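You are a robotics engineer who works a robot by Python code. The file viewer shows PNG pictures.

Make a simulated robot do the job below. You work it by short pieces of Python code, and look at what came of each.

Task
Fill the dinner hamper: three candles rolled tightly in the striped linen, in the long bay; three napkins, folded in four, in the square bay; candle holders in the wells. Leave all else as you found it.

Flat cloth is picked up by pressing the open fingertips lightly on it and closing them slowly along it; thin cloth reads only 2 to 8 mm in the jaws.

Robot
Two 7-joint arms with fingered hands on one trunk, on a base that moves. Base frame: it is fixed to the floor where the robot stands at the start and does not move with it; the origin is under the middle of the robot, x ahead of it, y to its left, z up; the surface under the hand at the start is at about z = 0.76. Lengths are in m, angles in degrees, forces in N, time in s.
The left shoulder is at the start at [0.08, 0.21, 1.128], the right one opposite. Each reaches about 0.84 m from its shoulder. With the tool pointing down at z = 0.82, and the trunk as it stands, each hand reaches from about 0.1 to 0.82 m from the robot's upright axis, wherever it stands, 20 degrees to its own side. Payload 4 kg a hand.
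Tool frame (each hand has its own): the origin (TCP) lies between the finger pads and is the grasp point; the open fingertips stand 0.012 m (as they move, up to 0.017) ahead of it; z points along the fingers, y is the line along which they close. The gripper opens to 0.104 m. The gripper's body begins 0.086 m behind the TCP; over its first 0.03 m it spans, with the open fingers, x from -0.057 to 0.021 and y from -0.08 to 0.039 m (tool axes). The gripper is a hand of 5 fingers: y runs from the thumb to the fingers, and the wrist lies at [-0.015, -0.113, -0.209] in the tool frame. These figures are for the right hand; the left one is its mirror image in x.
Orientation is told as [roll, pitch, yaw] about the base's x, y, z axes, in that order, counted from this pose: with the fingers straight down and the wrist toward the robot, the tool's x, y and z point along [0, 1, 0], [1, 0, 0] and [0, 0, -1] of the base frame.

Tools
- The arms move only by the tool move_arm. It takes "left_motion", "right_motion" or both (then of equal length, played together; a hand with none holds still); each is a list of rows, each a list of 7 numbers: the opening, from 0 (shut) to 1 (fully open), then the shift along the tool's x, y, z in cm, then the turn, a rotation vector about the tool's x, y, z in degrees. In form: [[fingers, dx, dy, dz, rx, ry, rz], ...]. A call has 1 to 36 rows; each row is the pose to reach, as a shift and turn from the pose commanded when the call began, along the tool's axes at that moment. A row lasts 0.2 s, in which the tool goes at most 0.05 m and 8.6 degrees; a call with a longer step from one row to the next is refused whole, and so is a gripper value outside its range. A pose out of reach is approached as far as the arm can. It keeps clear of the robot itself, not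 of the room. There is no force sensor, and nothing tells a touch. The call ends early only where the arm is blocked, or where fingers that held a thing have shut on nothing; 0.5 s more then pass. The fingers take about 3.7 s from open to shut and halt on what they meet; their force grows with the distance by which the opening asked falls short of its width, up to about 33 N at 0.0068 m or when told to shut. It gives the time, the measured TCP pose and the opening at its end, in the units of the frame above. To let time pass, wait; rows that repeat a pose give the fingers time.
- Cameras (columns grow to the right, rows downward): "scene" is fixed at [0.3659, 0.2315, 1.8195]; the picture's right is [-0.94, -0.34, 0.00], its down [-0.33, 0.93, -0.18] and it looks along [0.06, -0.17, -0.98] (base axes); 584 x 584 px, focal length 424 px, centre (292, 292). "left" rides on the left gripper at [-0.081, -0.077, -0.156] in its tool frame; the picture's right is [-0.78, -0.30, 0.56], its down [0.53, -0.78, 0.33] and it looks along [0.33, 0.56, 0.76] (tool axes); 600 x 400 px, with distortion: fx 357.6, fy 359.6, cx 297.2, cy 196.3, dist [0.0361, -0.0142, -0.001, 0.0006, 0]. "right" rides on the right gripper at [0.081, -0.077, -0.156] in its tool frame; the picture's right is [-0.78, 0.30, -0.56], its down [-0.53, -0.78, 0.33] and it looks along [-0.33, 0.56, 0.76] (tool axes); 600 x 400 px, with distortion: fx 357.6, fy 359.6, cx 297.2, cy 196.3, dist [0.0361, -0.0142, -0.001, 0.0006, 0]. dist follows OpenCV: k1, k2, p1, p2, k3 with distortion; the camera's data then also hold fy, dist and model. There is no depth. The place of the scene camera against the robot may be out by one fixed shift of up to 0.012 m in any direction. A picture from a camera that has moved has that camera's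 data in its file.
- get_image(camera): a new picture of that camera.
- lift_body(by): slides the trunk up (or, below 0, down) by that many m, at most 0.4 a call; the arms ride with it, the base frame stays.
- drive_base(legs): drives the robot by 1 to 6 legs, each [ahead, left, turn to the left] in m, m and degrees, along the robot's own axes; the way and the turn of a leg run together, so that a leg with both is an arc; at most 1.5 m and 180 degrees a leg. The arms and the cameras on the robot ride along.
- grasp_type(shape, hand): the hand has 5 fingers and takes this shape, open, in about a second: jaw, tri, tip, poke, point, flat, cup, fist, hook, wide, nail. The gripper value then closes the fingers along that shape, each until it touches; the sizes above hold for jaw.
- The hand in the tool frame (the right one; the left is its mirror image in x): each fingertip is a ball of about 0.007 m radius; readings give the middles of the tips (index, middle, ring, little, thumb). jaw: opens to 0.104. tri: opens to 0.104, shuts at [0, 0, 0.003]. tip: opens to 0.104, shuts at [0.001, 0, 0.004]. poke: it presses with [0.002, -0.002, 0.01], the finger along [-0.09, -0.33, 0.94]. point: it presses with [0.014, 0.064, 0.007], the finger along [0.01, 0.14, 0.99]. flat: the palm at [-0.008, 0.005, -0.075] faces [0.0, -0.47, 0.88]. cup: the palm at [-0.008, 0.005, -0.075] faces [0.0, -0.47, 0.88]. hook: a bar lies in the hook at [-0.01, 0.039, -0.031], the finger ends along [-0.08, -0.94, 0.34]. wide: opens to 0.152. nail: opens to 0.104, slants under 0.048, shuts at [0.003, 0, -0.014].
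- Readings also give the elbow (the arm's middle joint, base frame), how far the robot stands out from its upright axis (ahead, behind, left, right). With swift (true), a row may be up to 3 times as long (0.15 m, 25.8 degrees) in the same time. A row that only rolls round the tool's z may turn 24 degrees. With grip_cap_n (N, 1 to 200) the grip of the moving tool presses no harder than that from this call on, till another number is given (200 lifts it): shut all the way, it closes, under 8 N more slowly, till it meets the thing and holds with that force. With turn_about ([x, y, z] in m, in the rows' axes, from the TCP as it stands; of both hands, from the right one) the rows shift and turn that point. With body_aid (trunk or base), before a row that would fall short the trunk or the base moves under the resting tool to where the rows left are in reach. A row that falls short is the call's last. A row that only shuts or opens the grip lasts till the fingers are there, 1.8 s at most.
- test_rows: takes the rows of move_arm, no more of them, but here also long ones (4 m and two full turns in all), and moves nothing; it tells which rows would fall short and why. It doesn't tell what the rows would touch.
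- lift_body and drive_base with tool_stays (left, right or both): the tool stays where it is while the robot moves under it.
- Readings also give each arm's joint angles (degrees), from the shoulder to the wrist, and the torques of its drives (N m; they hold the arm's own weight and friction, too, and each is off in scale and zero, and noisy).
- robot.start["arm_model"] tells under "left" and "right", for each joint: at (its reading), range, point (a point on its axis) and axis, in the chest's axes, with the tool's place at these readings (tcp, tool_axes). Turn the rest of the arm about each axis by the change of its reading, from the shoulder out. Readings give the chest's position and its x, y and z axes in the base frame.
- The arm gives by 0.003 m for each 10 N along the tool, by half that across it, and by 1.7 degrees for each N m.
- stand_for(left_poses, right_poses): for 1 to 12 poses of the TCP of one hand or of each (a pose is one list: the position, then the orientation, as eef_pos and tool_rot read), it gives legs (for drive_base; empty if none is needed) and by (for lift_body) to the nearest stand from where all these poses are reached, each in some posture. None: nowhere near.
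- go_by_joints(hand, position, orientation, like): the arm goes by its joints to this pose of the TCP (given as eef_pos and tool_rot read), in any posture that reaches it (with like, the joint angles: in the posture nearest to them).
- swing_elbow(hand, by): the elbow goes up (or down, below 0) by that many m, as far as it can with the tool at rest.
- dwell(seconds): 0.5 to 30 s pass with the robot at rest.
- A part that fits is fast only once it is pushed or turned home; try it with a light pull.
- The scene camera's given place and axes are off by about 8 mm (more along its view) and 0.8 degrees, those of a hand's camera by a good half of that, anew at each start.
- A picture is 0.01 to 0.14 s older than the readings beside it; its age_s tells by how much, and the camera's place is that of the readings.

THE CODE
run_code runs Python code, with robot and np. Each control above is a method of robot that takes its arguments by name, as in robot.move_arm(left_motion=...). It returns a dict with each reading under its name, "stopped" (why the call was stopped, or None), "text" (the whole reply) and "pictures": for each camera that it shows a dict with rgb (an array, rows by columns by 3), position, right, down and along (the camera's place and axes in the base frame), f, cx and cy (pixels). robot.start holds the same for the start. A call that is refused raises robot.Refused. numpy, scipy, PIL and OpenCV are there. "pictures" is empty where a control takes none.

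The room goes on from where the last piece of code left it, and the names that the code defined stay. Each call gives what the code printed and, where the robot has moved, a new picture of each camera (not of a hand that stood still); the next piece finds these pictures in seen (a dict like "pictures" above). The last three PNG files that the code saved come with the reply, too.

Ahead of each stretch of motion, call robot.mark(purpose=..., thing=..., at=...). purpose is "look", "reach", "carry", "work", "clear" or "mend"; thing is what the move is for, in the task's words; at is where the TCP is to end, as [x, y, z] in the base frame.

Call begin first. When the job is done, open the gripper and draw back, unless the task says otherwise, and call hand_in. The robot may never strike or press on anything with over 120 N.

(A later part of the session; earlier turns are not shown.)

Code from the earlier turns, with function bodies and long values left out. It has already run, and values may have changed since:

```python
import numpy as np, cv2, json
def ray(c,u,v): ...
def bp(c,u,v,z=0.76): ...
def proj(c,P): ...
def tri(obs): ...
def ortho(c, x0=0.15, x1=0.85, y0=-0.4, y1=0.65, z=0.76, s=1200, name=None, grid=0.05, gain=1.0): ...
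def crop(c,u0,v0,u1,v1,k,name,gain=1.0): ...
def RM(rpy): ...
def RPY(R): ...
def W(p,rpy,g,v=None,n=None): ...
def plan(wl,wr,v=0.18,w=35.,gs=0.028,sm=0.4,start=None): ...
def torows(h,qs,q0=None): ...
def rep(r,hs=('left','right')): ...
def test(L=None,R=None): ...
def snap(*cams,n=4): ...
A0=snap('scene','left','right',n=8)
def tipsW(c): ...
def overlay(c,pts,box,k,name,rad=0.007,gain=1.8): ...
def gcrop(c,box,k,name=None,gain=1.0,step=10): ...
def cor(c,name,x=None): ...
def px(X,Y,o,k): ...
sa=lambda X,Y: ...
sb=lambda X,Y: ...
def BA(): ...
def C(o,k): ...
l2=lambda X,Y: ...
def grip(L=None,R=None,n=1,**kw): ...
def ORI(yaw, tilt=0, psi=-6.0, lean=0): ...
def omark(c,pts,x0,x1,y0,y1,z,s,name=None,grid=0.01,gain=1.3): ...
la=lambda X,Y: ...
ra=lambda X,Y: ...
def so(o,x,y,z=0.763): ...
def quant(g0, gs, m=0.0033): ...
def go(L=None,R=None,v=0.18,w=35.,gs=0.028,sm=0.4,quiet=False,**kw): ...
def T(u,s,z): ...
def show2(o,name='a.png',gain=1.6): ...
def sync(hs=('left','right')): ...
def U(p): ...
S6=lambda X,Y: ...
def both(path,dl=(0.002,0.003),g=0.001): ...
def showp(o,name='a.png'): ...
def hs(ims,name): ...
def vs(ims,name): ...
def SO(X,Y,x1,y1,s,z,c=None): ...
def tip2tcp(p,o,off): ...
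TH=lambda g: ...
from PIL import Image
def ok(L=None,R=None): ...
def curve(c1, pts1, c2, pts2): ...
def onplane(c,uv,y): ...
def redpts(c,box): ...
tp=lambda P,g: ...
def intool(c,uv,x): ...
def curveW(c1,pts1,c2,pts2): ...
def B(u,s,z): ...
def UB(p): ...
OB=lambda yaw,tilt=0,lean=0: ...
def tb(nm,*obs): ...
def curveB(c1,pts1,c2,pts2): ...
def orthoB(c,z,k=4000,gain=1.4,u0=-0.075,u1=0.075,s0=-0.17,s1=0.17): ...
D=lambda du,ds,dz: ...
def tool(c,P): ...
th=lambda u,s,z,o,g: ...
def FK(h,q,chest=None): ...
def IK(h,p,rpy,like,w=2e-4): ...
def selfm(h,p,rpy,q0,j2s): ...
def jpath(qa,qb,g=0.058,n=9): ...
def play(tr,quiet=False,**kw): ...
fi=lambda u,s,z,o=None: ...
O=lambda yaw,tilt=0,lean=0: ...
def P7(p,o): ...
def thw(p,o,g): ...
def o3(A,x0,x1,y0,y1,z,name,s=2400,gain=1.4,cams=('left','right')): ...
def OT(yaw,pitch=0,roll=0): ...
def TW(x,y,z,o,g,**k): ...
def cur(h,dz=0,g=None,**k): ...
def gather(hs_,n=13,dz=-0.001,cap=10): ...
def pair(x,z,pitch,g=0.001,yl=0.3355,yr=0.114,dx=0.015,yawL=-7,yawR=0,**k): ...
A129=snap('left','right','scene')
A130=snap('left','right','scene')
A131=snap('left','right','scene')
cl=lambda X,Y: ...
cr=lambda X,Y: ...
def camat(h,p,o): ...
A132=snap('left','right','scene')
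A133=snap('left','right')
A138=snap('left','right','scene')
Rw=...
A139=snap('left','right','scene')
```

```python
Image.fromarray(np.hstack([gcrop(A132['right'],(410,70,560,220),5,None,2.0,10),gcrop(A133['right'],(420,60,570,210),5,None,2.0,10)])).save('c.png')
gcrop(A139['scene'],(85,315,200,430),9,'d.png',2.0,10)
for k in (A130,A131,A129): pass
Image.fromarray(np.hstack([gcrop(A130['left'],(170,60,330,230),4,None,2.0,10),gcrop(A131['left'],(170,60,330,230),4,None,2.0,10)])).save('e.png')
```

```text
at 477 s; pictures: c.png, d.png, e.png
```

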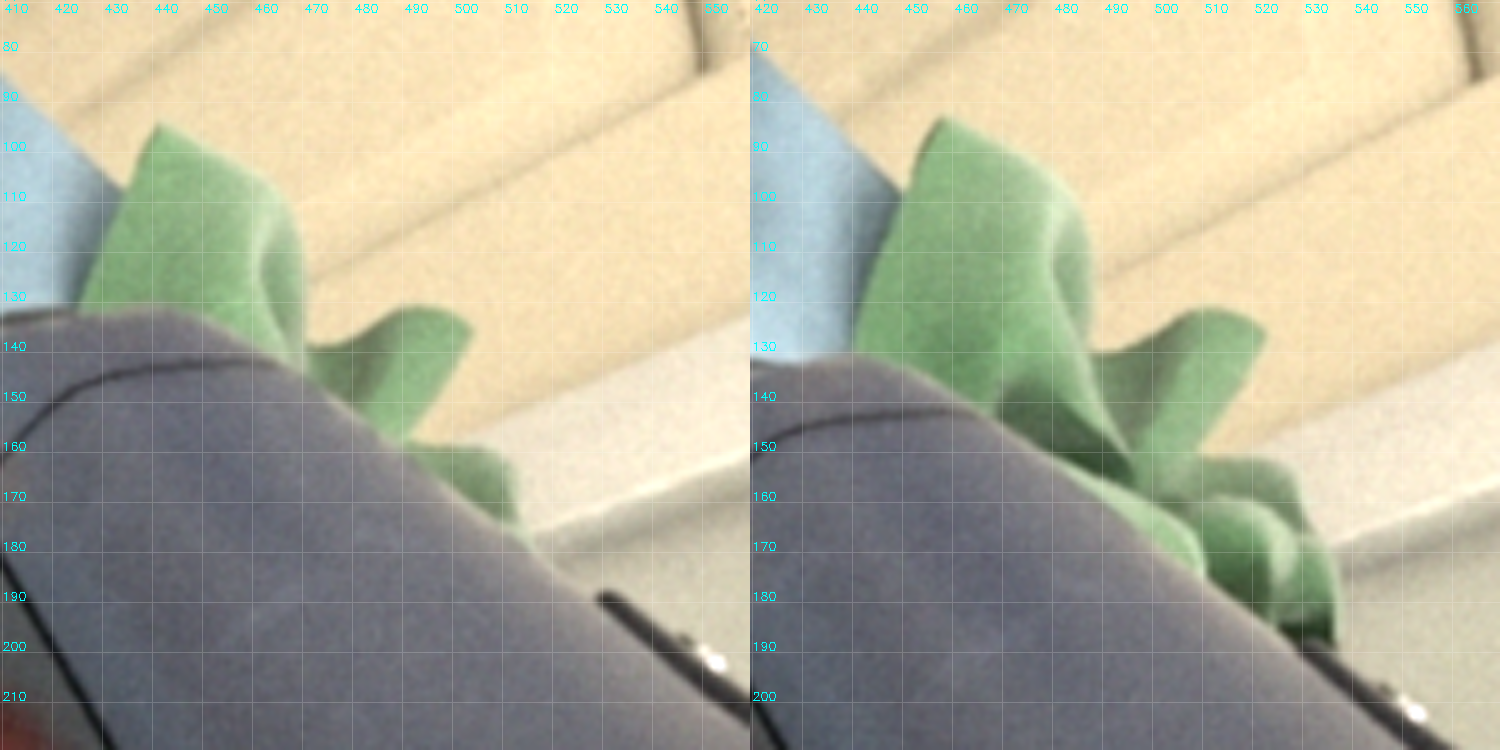

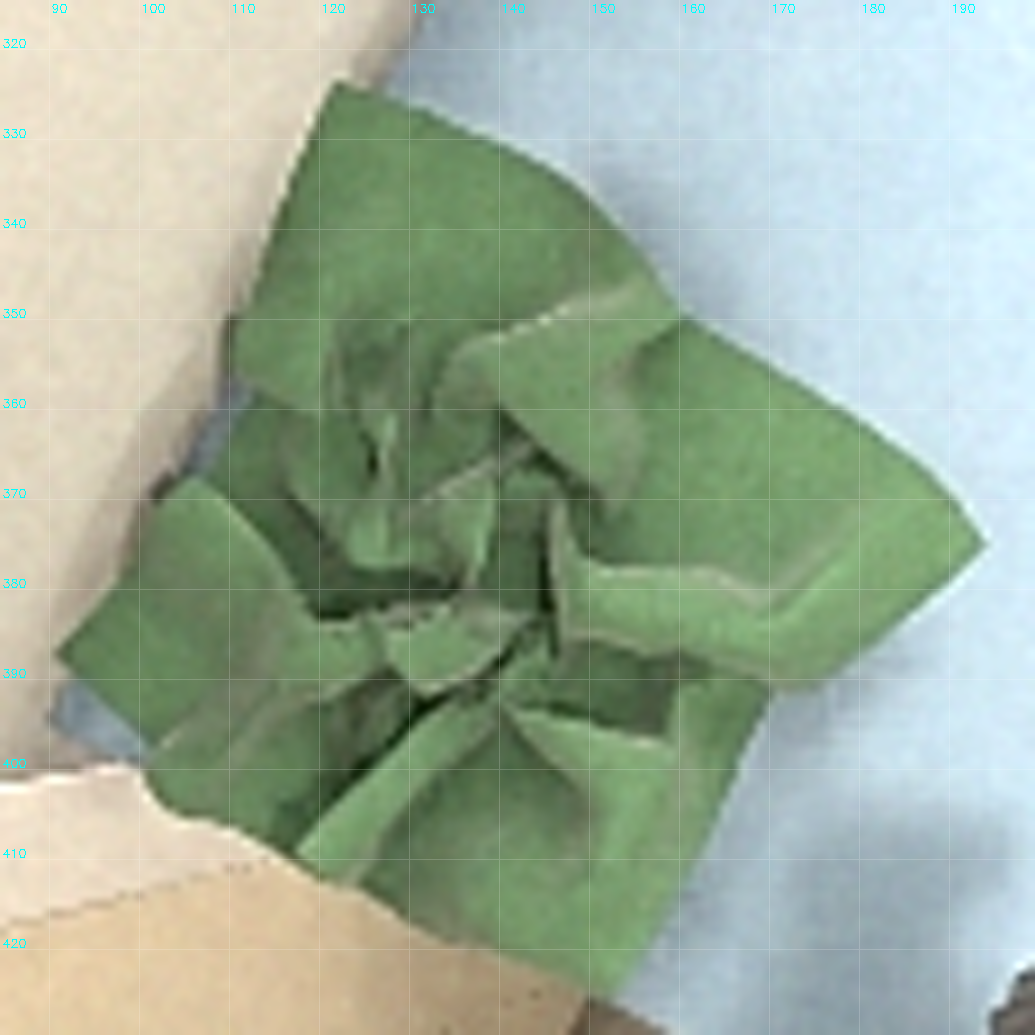

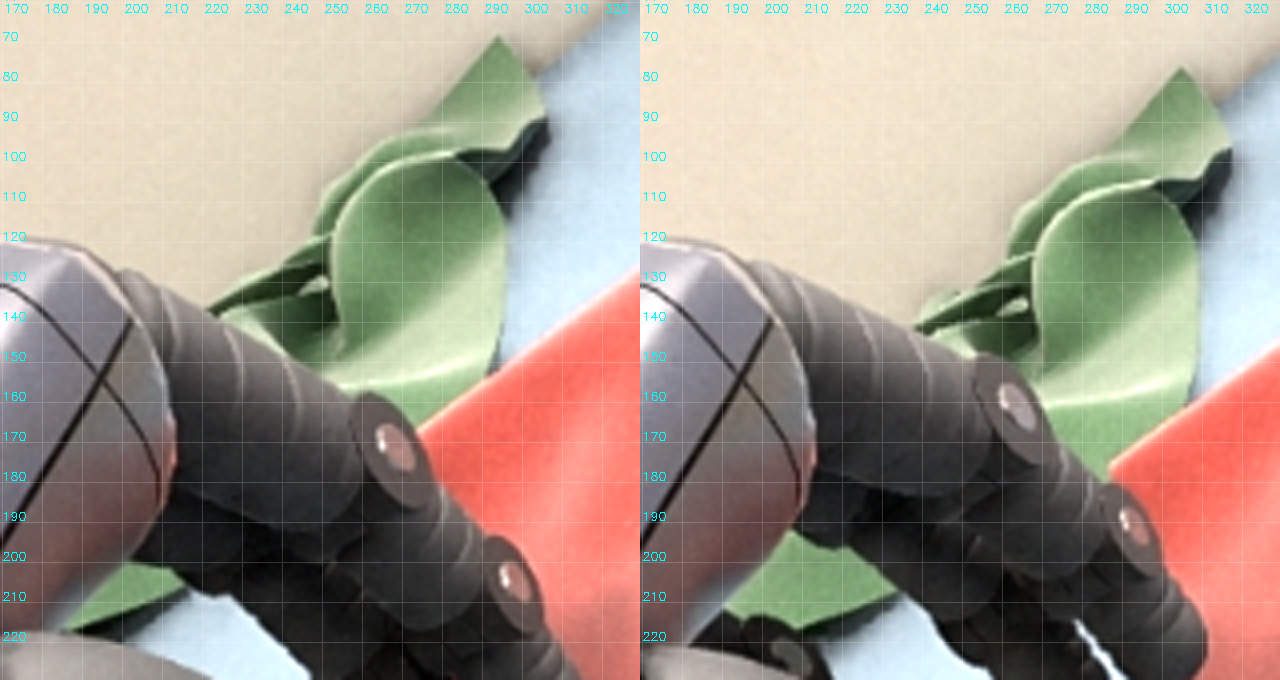

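```python
print('NL',tri([(A132['right'],441,94),(A133['right'],458,83),(A139['right'],375,31.5),(A139['scene'],152,425.5)]))
print('NL scene',bp(A139['scene'],152,425.5,0.775),'ray z', [np.round(bp(A132['right'],441,94,z),4) for z in(0.765,0.77,0.775,0.78)])
print('NR',tri([(A139['left'],362,243),(A139['right'],359,64)]),bp(A139['left'],362,243,0.763),bp(A139['right'],359,64,0.763),bp(A139['scene'],194,375,0.763))
print('edge',[np.round(bp(A132['right'],u,v,0.761),4) for u,v in[(410,84),(434,108),(325,0)]],np.round(bp(A139['scene'],158,429,0.761),4))
```

```text
NL (array([0.6196, 0.4681, 0.7887]), [0.005478816162490367, 0.004938964753167073, 0.003747113286298084, 0.011989524964262884])
NL scene [0.6341 0.4661 0.775 ] ray z [array([0.6438, 0.514 , 0.765 ]), array([0.6371, 0.5039, 0.77  ]), array([0.6305, 0.4937, 0.775 ]), array([0.6238, 0.4836, 0.78  ])]
NR (array([0.5742, 0.3385, 0.768 ]), [0.002453088105485426, 0.0024530881054854303]) [0.5772 0.3362 0.763 ] [0.5851 0.3567 0.763 ] [0.587  0.3248 0.763 ]
edge [array([0.5956, 0.4925, 0.761 ]), array([0.6368, 0.487 , 0.761 ]), array([0.4681, 0.5067, 0.761 ])] [0.621  0.4718 0.761 ]
at 477 s; pictures: none, as the robot has not moved
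```

```python
for nm in ['A%d'%i for i in range(117,131)]:
    if nm in globals():
        A=globals()[nm]
        s=nm
        for h in('left','right'):
            if h in A:
                t=A[h]['tcp'];R=RM(t[3:6]);th=t[:3]+R@A[h]['tips'][4]
                s+='  %s %s thumb %s g %.3f'%(h[0],np.round(t,3),np.round(th,4),A[h]['tips'][0][1]-A[h]['tips'][4][1]-0.014)
        print(s)
ims=[ortho(globals()[n]['scene'],0.30,0.82,0.0,0.5,0.765,800,grid=0.05,gain=1.5) for n in ['A121','A122','A123','A124','A125','A126'] if n in globals() and 'scene' in globals()[n]]
print(len(ims));Image.fromarray(np.hstack(ims)).save('s.png')
```

```text
A117  l [  0.496  -0.032   0.879 -12.2    -7.9   -93.   ] thumb [ 0.4958 -0.0127  0.8741] g 0.025  r [ 0.431 -0.256  0.81   0.9   21.    -4.7  ] thumb [ 0.3952 -0.2547  0.8203] g 0.059
A118  l [  0.495  -0.031   0.88  -12.2    -7.9   -93.   ] thumb [ 0.4952 -0.0124  0.8749] g 0.025  r [ 0.435 -0.207  0.808  0.9   20.8   -4.7  ] thumb [ 0.3989 -0.2052  0.8184] g 0.057
A119  l [  0.495  -0.031   0.88  -12.2    -7.9   -93.   ] thumb [ 0.4955 -0.0122  0.8748] g 0.025  r [ 0.437 -0.187  0.906  0.     8.2   -4.5  ] thumb [ 0.4003 -0.1857  0.9088] g 0.058
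A120  l [  0.495   0.141   0.88  -12.2    -7.9   -92.9  ] thumb [0.4957 0.1603 0.8748] g 0.025  r [ 0.438 -0.014  0.906 -0.1    8.2   -4.5  ] thumb [ 0.4004 -0.0131  0.9088] g 0.058
A121  l [  0.57    0.274   0.842   3.3   -12.3   -33.7  ] thumb [0.5555 0.2848 0.8347] g 0.023  r [  0.564   0.149   0.841  -3.3   -12.     33.8  ] thumb [0.5495 0.1385 0.8341] g 0.023
A122  l [  0.631   0.255   0.783  -3.    -31.8   -29.9  ] thumb [0.617  0.2643 0.7699] g 0.029  r [  0.628   0.164   0.782   2.9   -32.1    30.1  ] thumb [0.6151 0.1571 0.7692] g 0.028
A123  l [  0.533   0.292   0.778   0.2    -9.9   -37.9  ] thumb [0.5071 0.3129 0.769 ] g 0.047  r [ 0.518  0.128  0.779 -0.1   -9.8   38.   ] thumb [0.491  0.1081 0.7703] g 0.049
A124  l [  0.447   0.321   0.779   0.    -12.    -19.9  ] thumb [0.4185 0.3313 0.7695] g 0.048  r [  0.43    0.115   0.78    0.1   -12.1    12.   ] thumb [0.4001 0.11   0.7701] g 0.048
A125  l [ 0.529  0.33   0.773  0.    -1.4   -6.9  ] thumb [0.4977 0.3341 0.769 ] g 0.050  r [ 0.516  0.117  0.773  0.2   -1.5   -0.2  ] thumb [0.4825 0.117  0.7685] g 0.051
A126  l [ 0.529  0.331  0.771  0.    -1.4   -6.9  ] thumb [0.5255 0.3295 0.7711] g 0.001  r [ 0.516  0.117  0.77   0.2   -1.6   -0.1  ] thumb [0.512  0.118  0.7705] g -0.001
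A127  l [ 0.529  0.331  0.795  0.    -1.4   -7.   ] thumb [0.5256 0.3297 0.7957] g 0.001  r [ 0.516  0.117  0.795  0.2   -1.6   -0.1  ] thumb [0.5119 0.1179 0.795 ] g -0.001
A128  l [  0.554   0.334   0.912   0.    -12.1    -6.9  ] thumb [0.5502 0.3323 0.9121] g 0.001  r [  0.538   0.113   0.911  -0.2   -11.9    -0.1  ] thumb [0.5341 0.1135 0.9108] g -0.001
A129  l [  0.438   0.334   0.776  -0.1   -25.8    -6.8  ] thumb [0.4342 0.3324 0.7752] g 0.001  r [  0.422   0.112   0.776  -0.1   -25.8    -0.1  ] thumb [0.4189 0.1134 0.775 ] g -0.001
A130  l [  0.438   0.334   0.776  -0.1   -25.8    -6.8  ] thumb [0.4342 0.3324 0.7752] g 0.001  r [  0.422   0.112   0.776  -0.1   -25.8    -0.1  ] thumb [0.4189 0.1134 0.775 ] g -0.001
5
at 477 s; pictures: s.png
```

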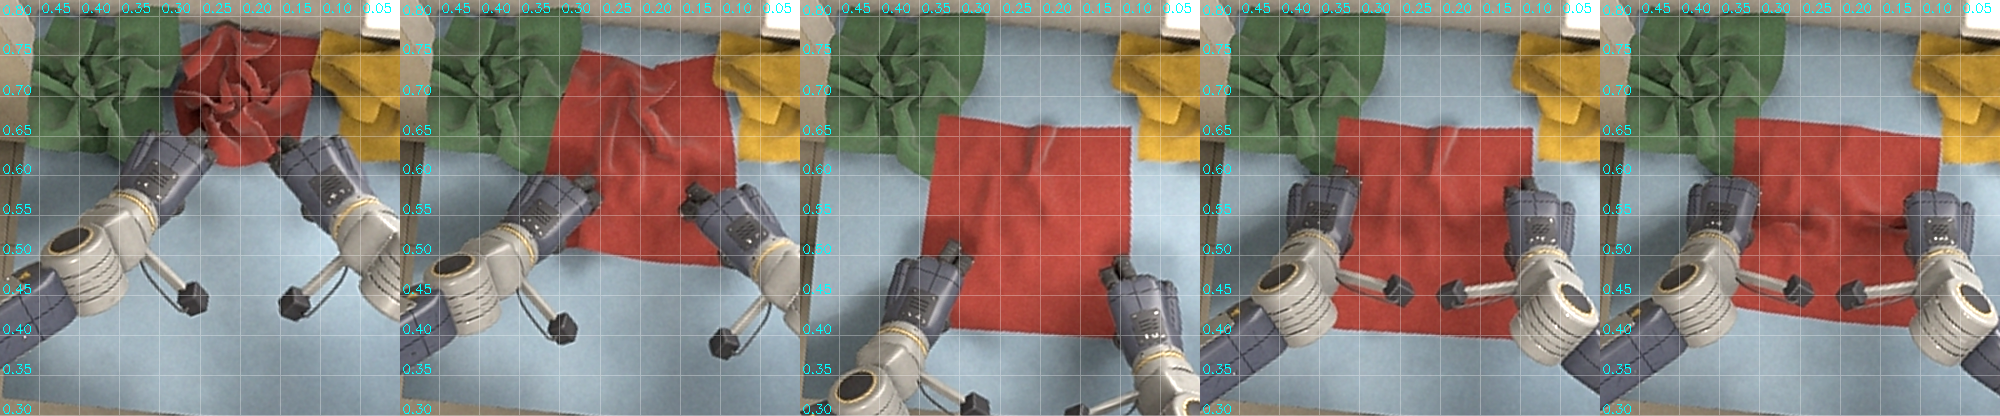

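```python
oL,oR=OT(-38,-30),OT(28,-30)
Lw=[cur('left'),W((0.50,0.432,0.858),OT(-44,-33),0.03),TW(0.625,0.460,0.822,oL,0.03),TW(0.634,0.461,0.808,oL,0.03,v=0.08)]
Rw=[W((0.42,-0.06,0.885),OT(66,-14),0.03),W((0.51,0.15,0.865),OT(45,-22),0.03),TW(0.588,0.332,0.81,oR,0.03),TW(0.597,0.343,0.792,oR,0.03,v=0.08)]
print(ok(Lw,Rw))
robot.mark(purpose='reach',thing='green napkin (near corners)',at=[0.615,0.353,0.78])
r=go(Lw,Rw,v=0.22)
A140=snap('left','right','scene');show2(A140,'a.png',1.4);o3(A140,0.55,0.72,0.28,0.52,0.768,'o.png',s=3000)
print(tipsW(A140['left']),tipsW(A140['right']))
```

```text
OK
left pos [0.6481 0.4492 0.8211] rot [-0.2, -30.2, -37.9] gap 0.0291 err mm [ 0.3 -1.  -0.5] 
   J [57.9, 74.9, -106.3, 61.5, -14.8, 28.8, 86.8] T [0.0, 11.81, 5.96, 2.9, 0.58, 0.02, -0.11]
right pos [0.6118 0.3503 0.8054] rot [0.0, -29.8, 28.1] gap 0.0278 err mm [-0.7 -0.9 -0.2] 
   J [-6.7, 50.4, -67.6, 62.2, -9.2, -38.6, 62.3] T [-0.64, 9.99, 4.12, 4.29, -0.73, 0.48, -0.04]
t 481.3 stopped None
[[0.6595 0.4304 0.8285]
 [0.6699 0.4438 0.829 ]
 [0.6365 0.4895 0.8658]
 [0.6411 0.5021 0.871 ]
 [0.6329 0.4616 0.8065]] [[0.6261 0.3683 0.8123]
 [0.6346 0.3522 0.8129]
 [0.5936 0.3122 0.8493]
 [0.596  0.3007 0.8553]
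 [0.595  0.3412 0.7913]]
at 481 s; pictures: scene, right, left, a.png, o.png
```

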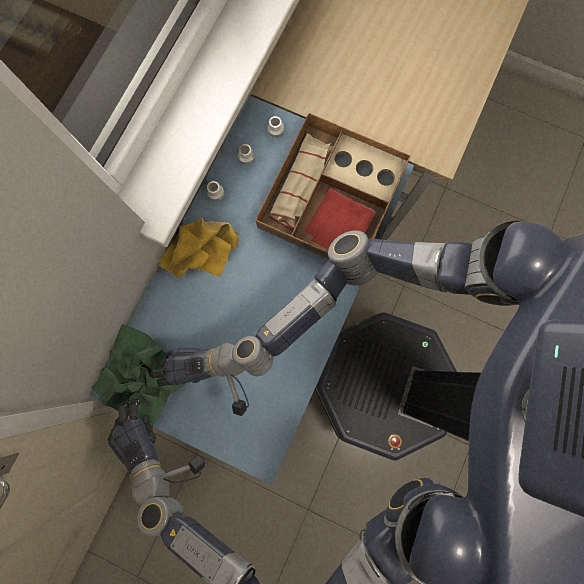

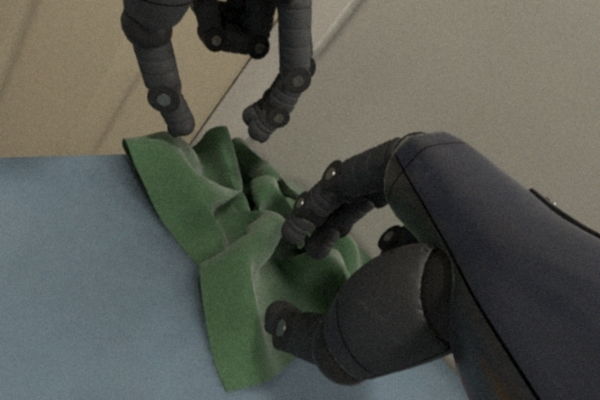

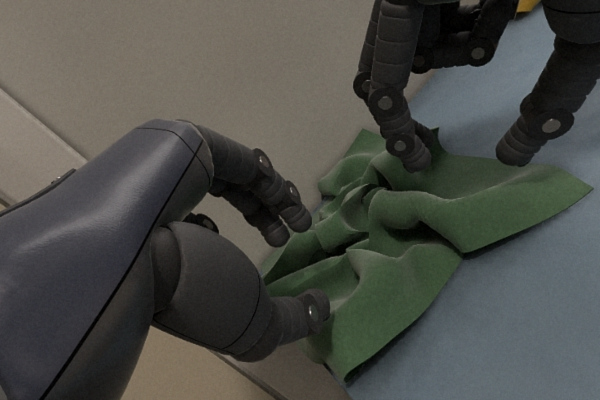

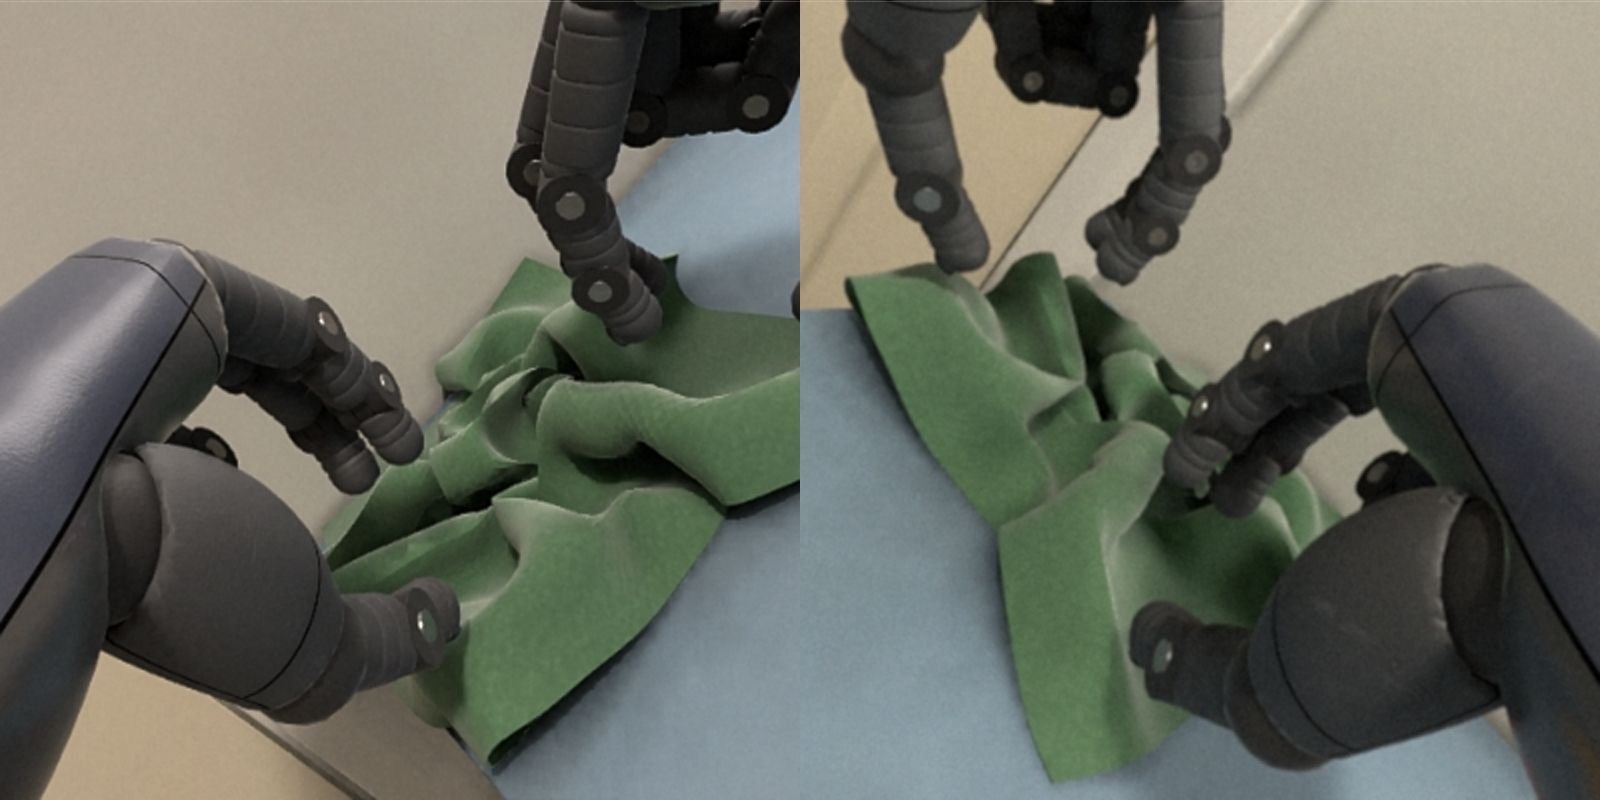

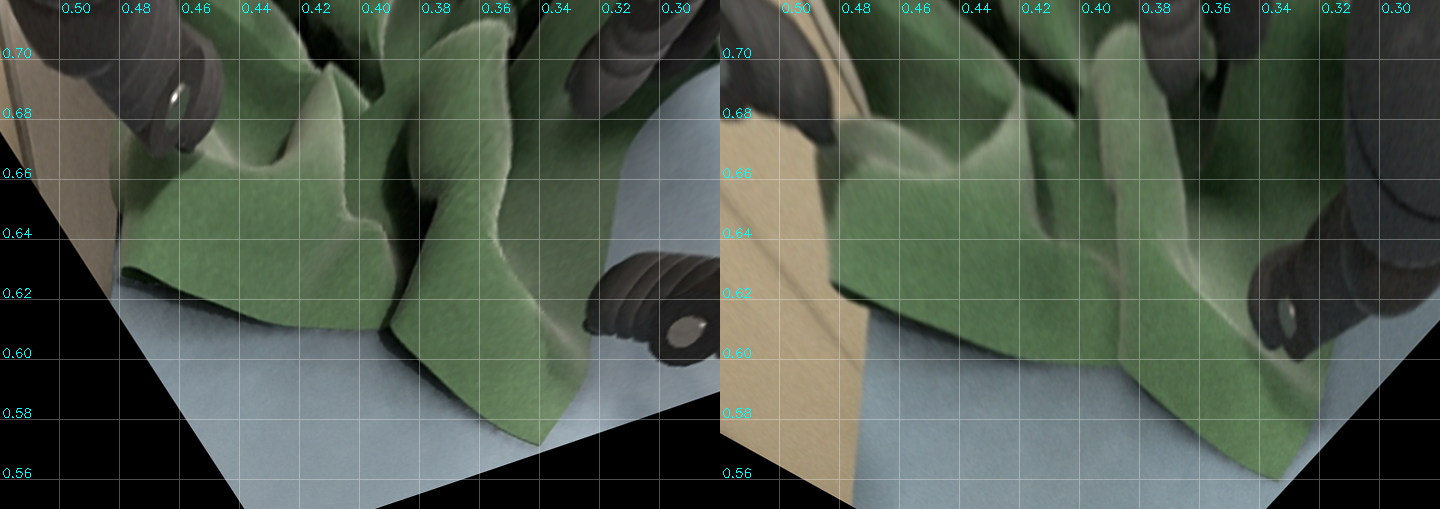

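```python
gcrop(A140['left'],(290,240,480,400),7,'c.png',3.0,10)
gcrop(A140['right'],(105,110,265,280),6,'d.png',2.4,10)
print(tri([(A140['left'],345,379),(A140['right'],123,141)]))
print(tri([(A140['left'],593,189),(A140['right'],226,391)]))
print(tri([(A140['left'],463,254),(A140['right'],200,264)]))
ortho(A0['scene'],0.54,0.84,0.22,0.54,0.765,2400,'s.png',grid=0.02,gain=2.0)
```

```text
(array([0.6236, 0.4791, 0.7709]), [0.002472693936394071, 0.0024726939363939474])
(array([0.5761, 0.3305, 0.7536]), [0.003200011659065635, 0.0032000116590655673])
(array([0.6137, 0.3885, 0.7601]), [0.003170489578910101, 0.0031704895789101493])
at 481 s; pictures: c.png, d.png, s.png
```

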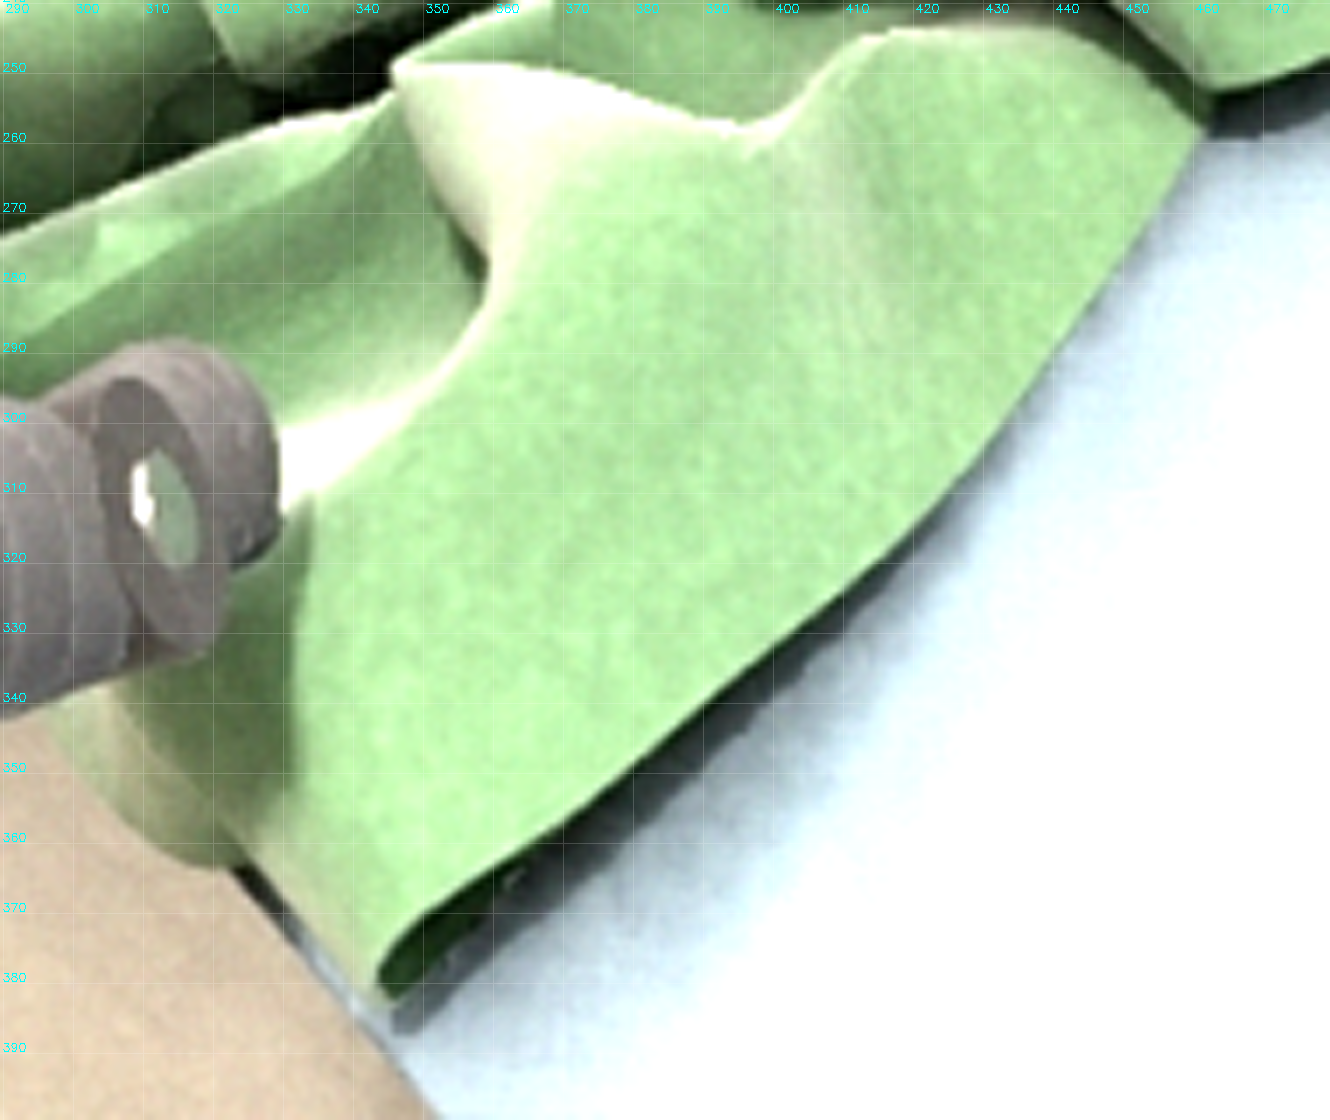

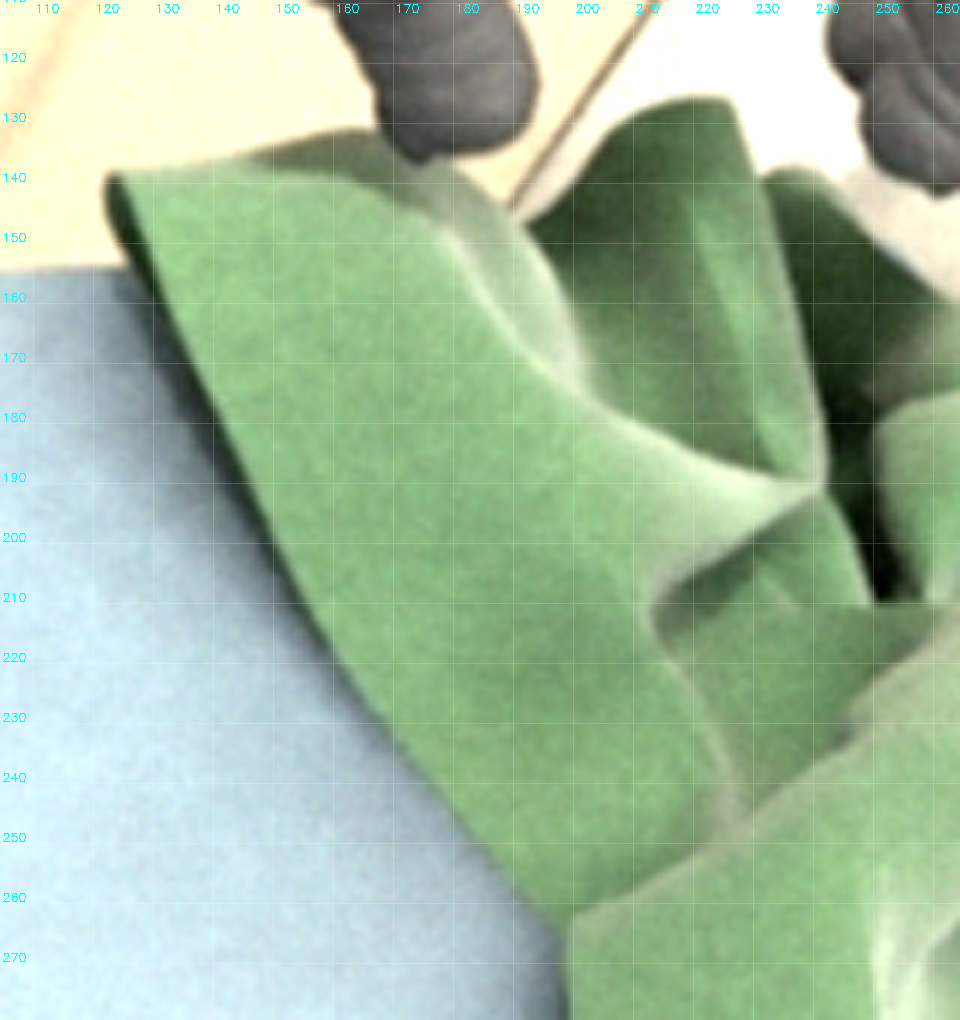

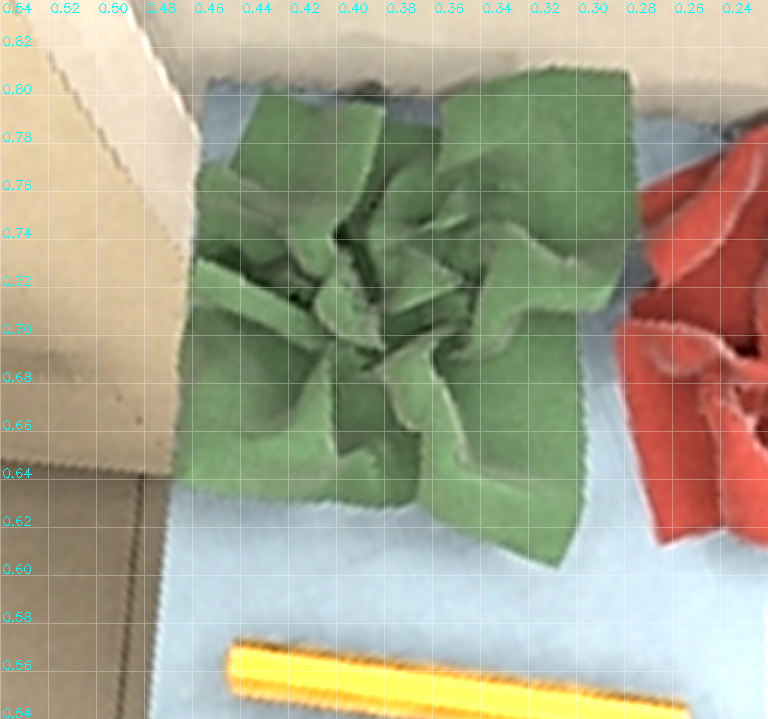

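```python
Lw=[TW(0.631,0.427,0.795,oL,0.03,v=0.08),TW(0.630,0.425,0.7672,oL,0.03,v=0.05)]
Rw=[TW(0.594,0.343,0.785,oR,0.03,v=0.08),TW(0.593,0.343,0.7672,oR,0.03,v=0.05)]
r=go(Lw,Rw,sm=0.2)
robot.mark(purpose='work',thing='green napkin (spread it flat)',at=[0.58,0.2,0.78])
oL2,oR2=OT(-36,-22),OT(30,-22)
Lw=[TW(0.612,0.385,0.7675,OT(-37,-27),0.035),TW(0.590,0.335,0.768,oL2,0.04)]
Rw=[TW(0.578,0.275,0.7675,OT(29,-27),0.035),TW(0.560,0.200,0.768,oR2,0.04)]
r=go(Lw,Rw,v=0.08)
A141=snap('left','right','scene');show2(A141,'a.png',1.4);ortho(A141['scene'],0.45,0.84,0.1,0.54,0.765,2200,'s.png',grid=0.02,gain=2.0)
```

```text
left pos [0.6437 0.4134 0.7827] rot [-0.1, -30.3, -37.9] gap 0.0289 err mm [-0.1 -0.8  1.9] 
   J [55.5, 68.8, -106.0, 61.5, -15.8, 24.2, 83.0] T [-1.49, 10.06, 3.73, 2.94, 0.19, 0.03, -0.09]
right pos [0.6076 0.3503 0.7814] rot [0.0, -29.9, 28.0] gap 0.0281 err mm [-0.9 -0.9  0.6] 
   J [-7.9, 47.9, -66.8, 59.3, -13.8, -36.0, 65.2] T [-0.76, 9.22, 3.04, 3.49, -0.34, 0.2, -0.12]
t 483.1 stopped None
left pos [0.6102 0.3202 0.7843] rot [-0.1, -21.9, -35.8] gap 0.0416 err mm [ 0.9 -0.7  3.4] 
   J [46.2, 81.3, -120.2, 79.4, -9.8, -0.6, 96.3] T [-1.29, 8.94, 3.41, 3.08, 0.0, 0.15, -0.11]
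right pos [0.5803 0.2117 0.7833] rot [0.0, -22.1, 30.1] gap 0.0398 err mm [-0.4 -0.3  2.4] 
   J [25.2, 46.8, -83.1, 83.3, 11.1, -39.3, 42.1] T [-0.09, 7.25, 3.07, 2.08, -0.26, 0.0, -0.24]
t 485.8 stopped None
at 486 s; pictures: scene, right, left, a.png, s.png
```

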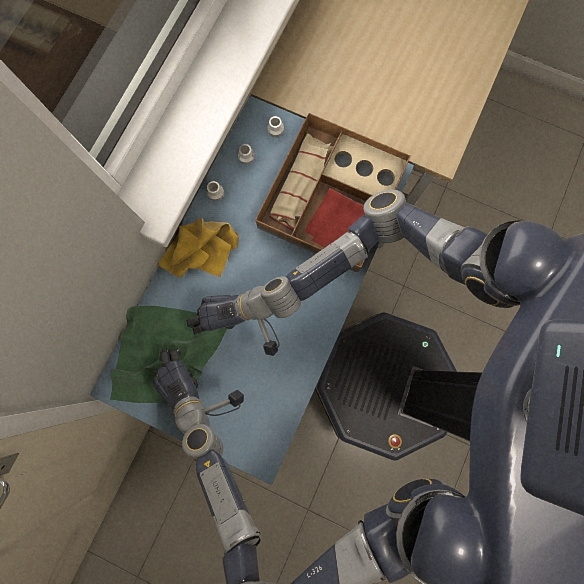

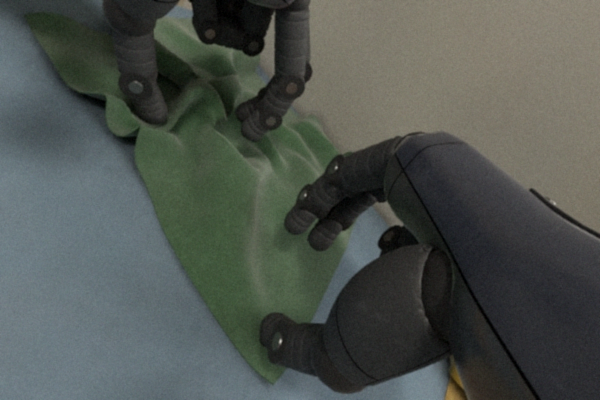

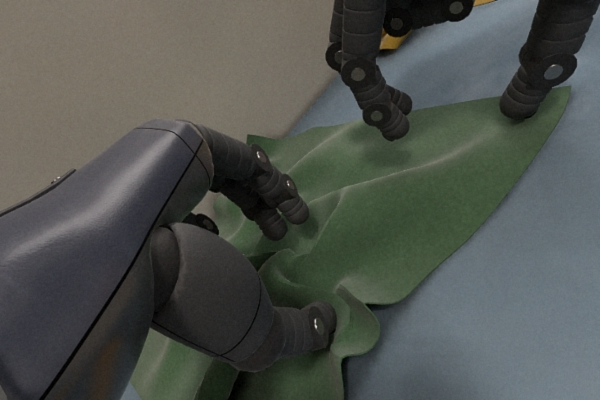

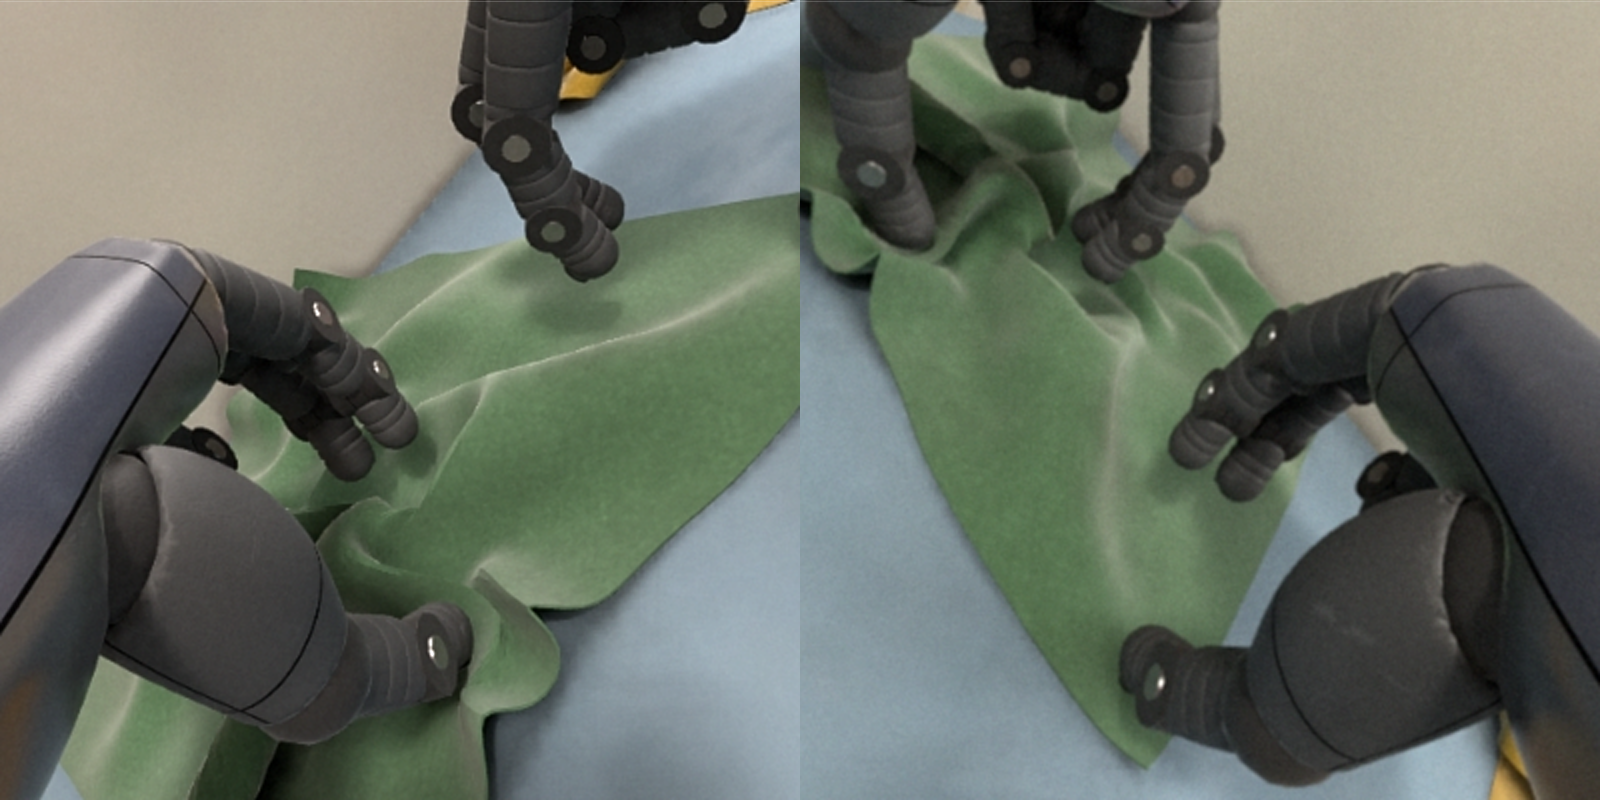

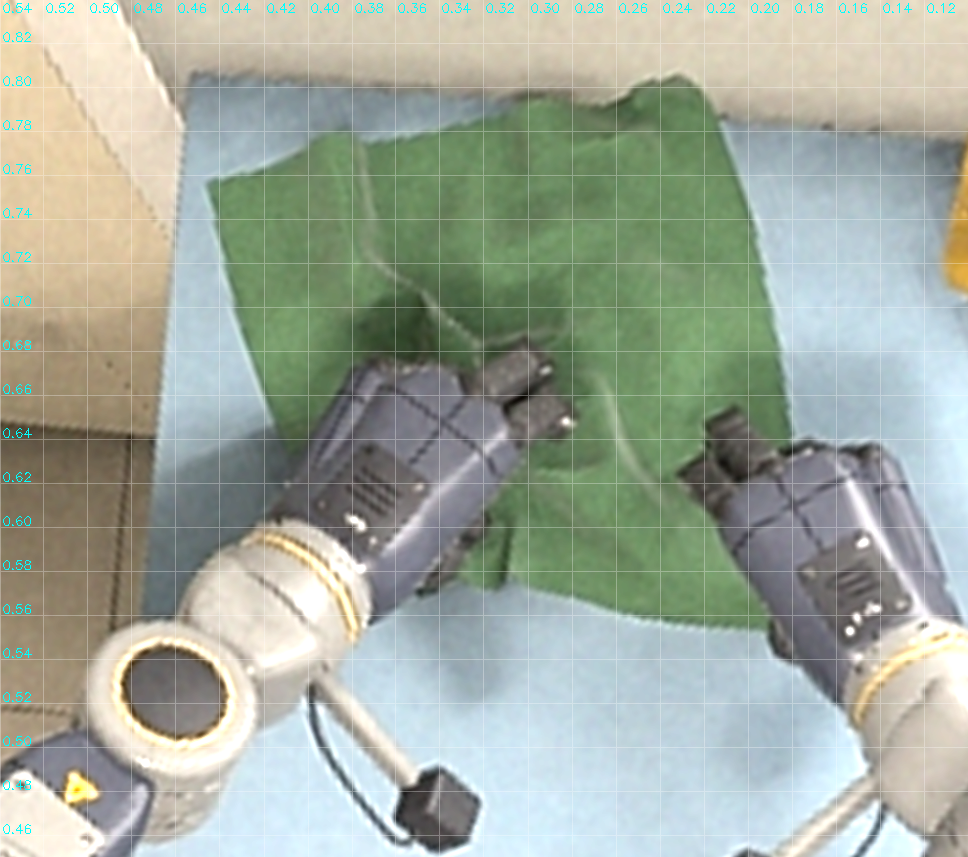

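```python
gcrop(A141['right'],(0,0,220,170),5,'d.png',2.2,10)
for u,v in[(24,14),(60,12),(100,8),(45,50),(70,90)]: print((u,v),[np.round(bp(A141['right'],u,v,z),4) for z in(0.763,0.768,0.773)])
print(tipsW(A141['left'])[4],tipsW(A141['right'])[4])
o3(A141,0.50,0.72,0.16,0.46,0.764,'o.png',s=2400)
```

```text
(24, 14) [array([0.5581, 0.4134, 0.763 ]), array([0.5532, 0.4061, 0.768 ]), array([0.5484, 0.3988, 0.773 ])]
(60, 12) [array([0.5824, 0.4217, 0.763 ]), array([0.5767, 0.4141, 0.768 ]), array([0.5709, 0.4065, 0.773 ])]
(100, 8) [array([0.6179, 0.4355, 0.763 ]), array([0.6109, 0.4274, 0.768 ]), array([0.6038, 0.4193, 0.773 ])]
(45, 50) [array([0.5539, 0.3853, 0.763 ]), array([0.5491, 0.3791, 0.768 ]), array([0.5444, 0.3729, 0.773 ])]
(70, 90) [array([0.5503, 0.3562, 0.763 ]), array([0.5457, 0.351 , 0.768 ]), array([0.5411, 0.3459, 0.773 ])]
[0.5884 0.3356 0.7703] [0.5576 0.1986 0.7694]
at 486 s; pictures: d.png, o.png
```

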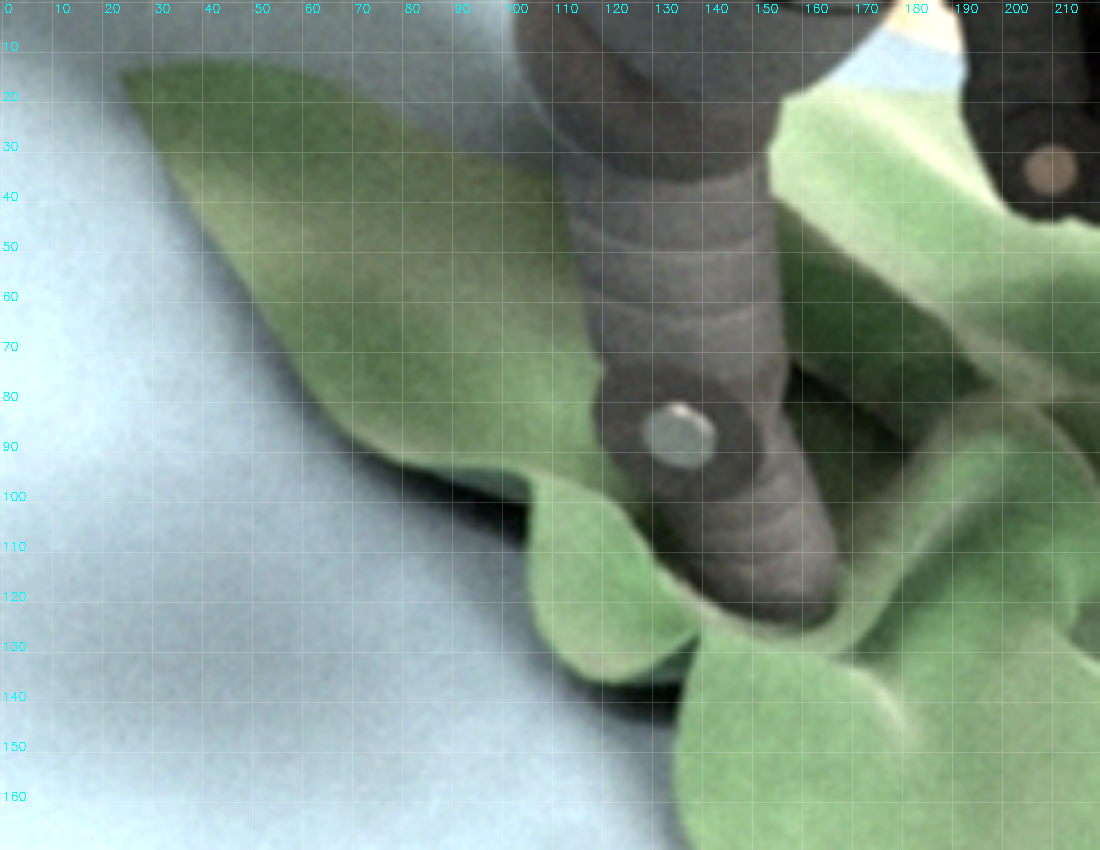

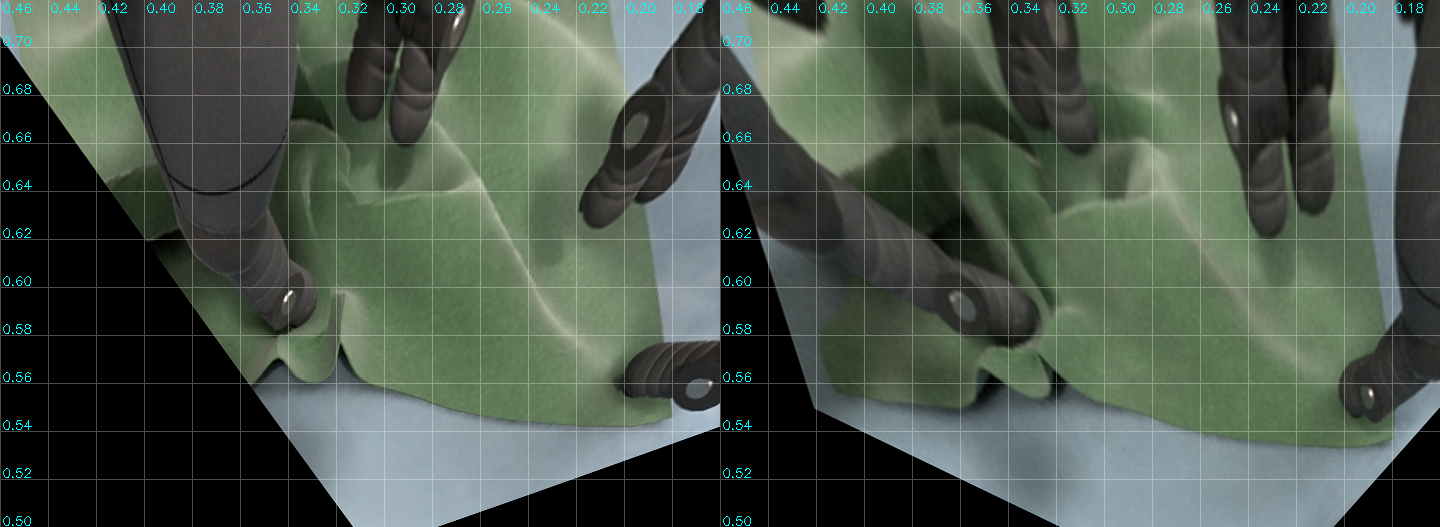

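```python
robot.mark(purpose='reach',thing='green napkin (left corner)',at=[0.596,0.38,0.782])
r=go([TW(0.589,0.338,0.792,oL2,0.04,v=0.08),TW(0.578,0.392,0.795,OT(-30,-22),0.04,v=0.1)],None,sm=0.3)
A142=snap('left','right');show2(A142,'a.png',1.4);o3(A142,0.50,0.72,0.16,0.46,0.764,'o.png',s=2400)
```

```text
left pos [0.5989 0.3788 0.8083] rot [-0.2, -22.1, -30.0] gap 0.0393 err mm [ 0.2 -1.2  0.4] 
   J [55.0, 85.8, -120.8, 85.3, -7.4, -1.7, 96.5] T [-1.14, 10.63, 6.14, 2.14, 0.12, 0.03, -0.04]
t 487.3 stopped None
at 487 s; pictures: scene, left, a.png, o.png
```

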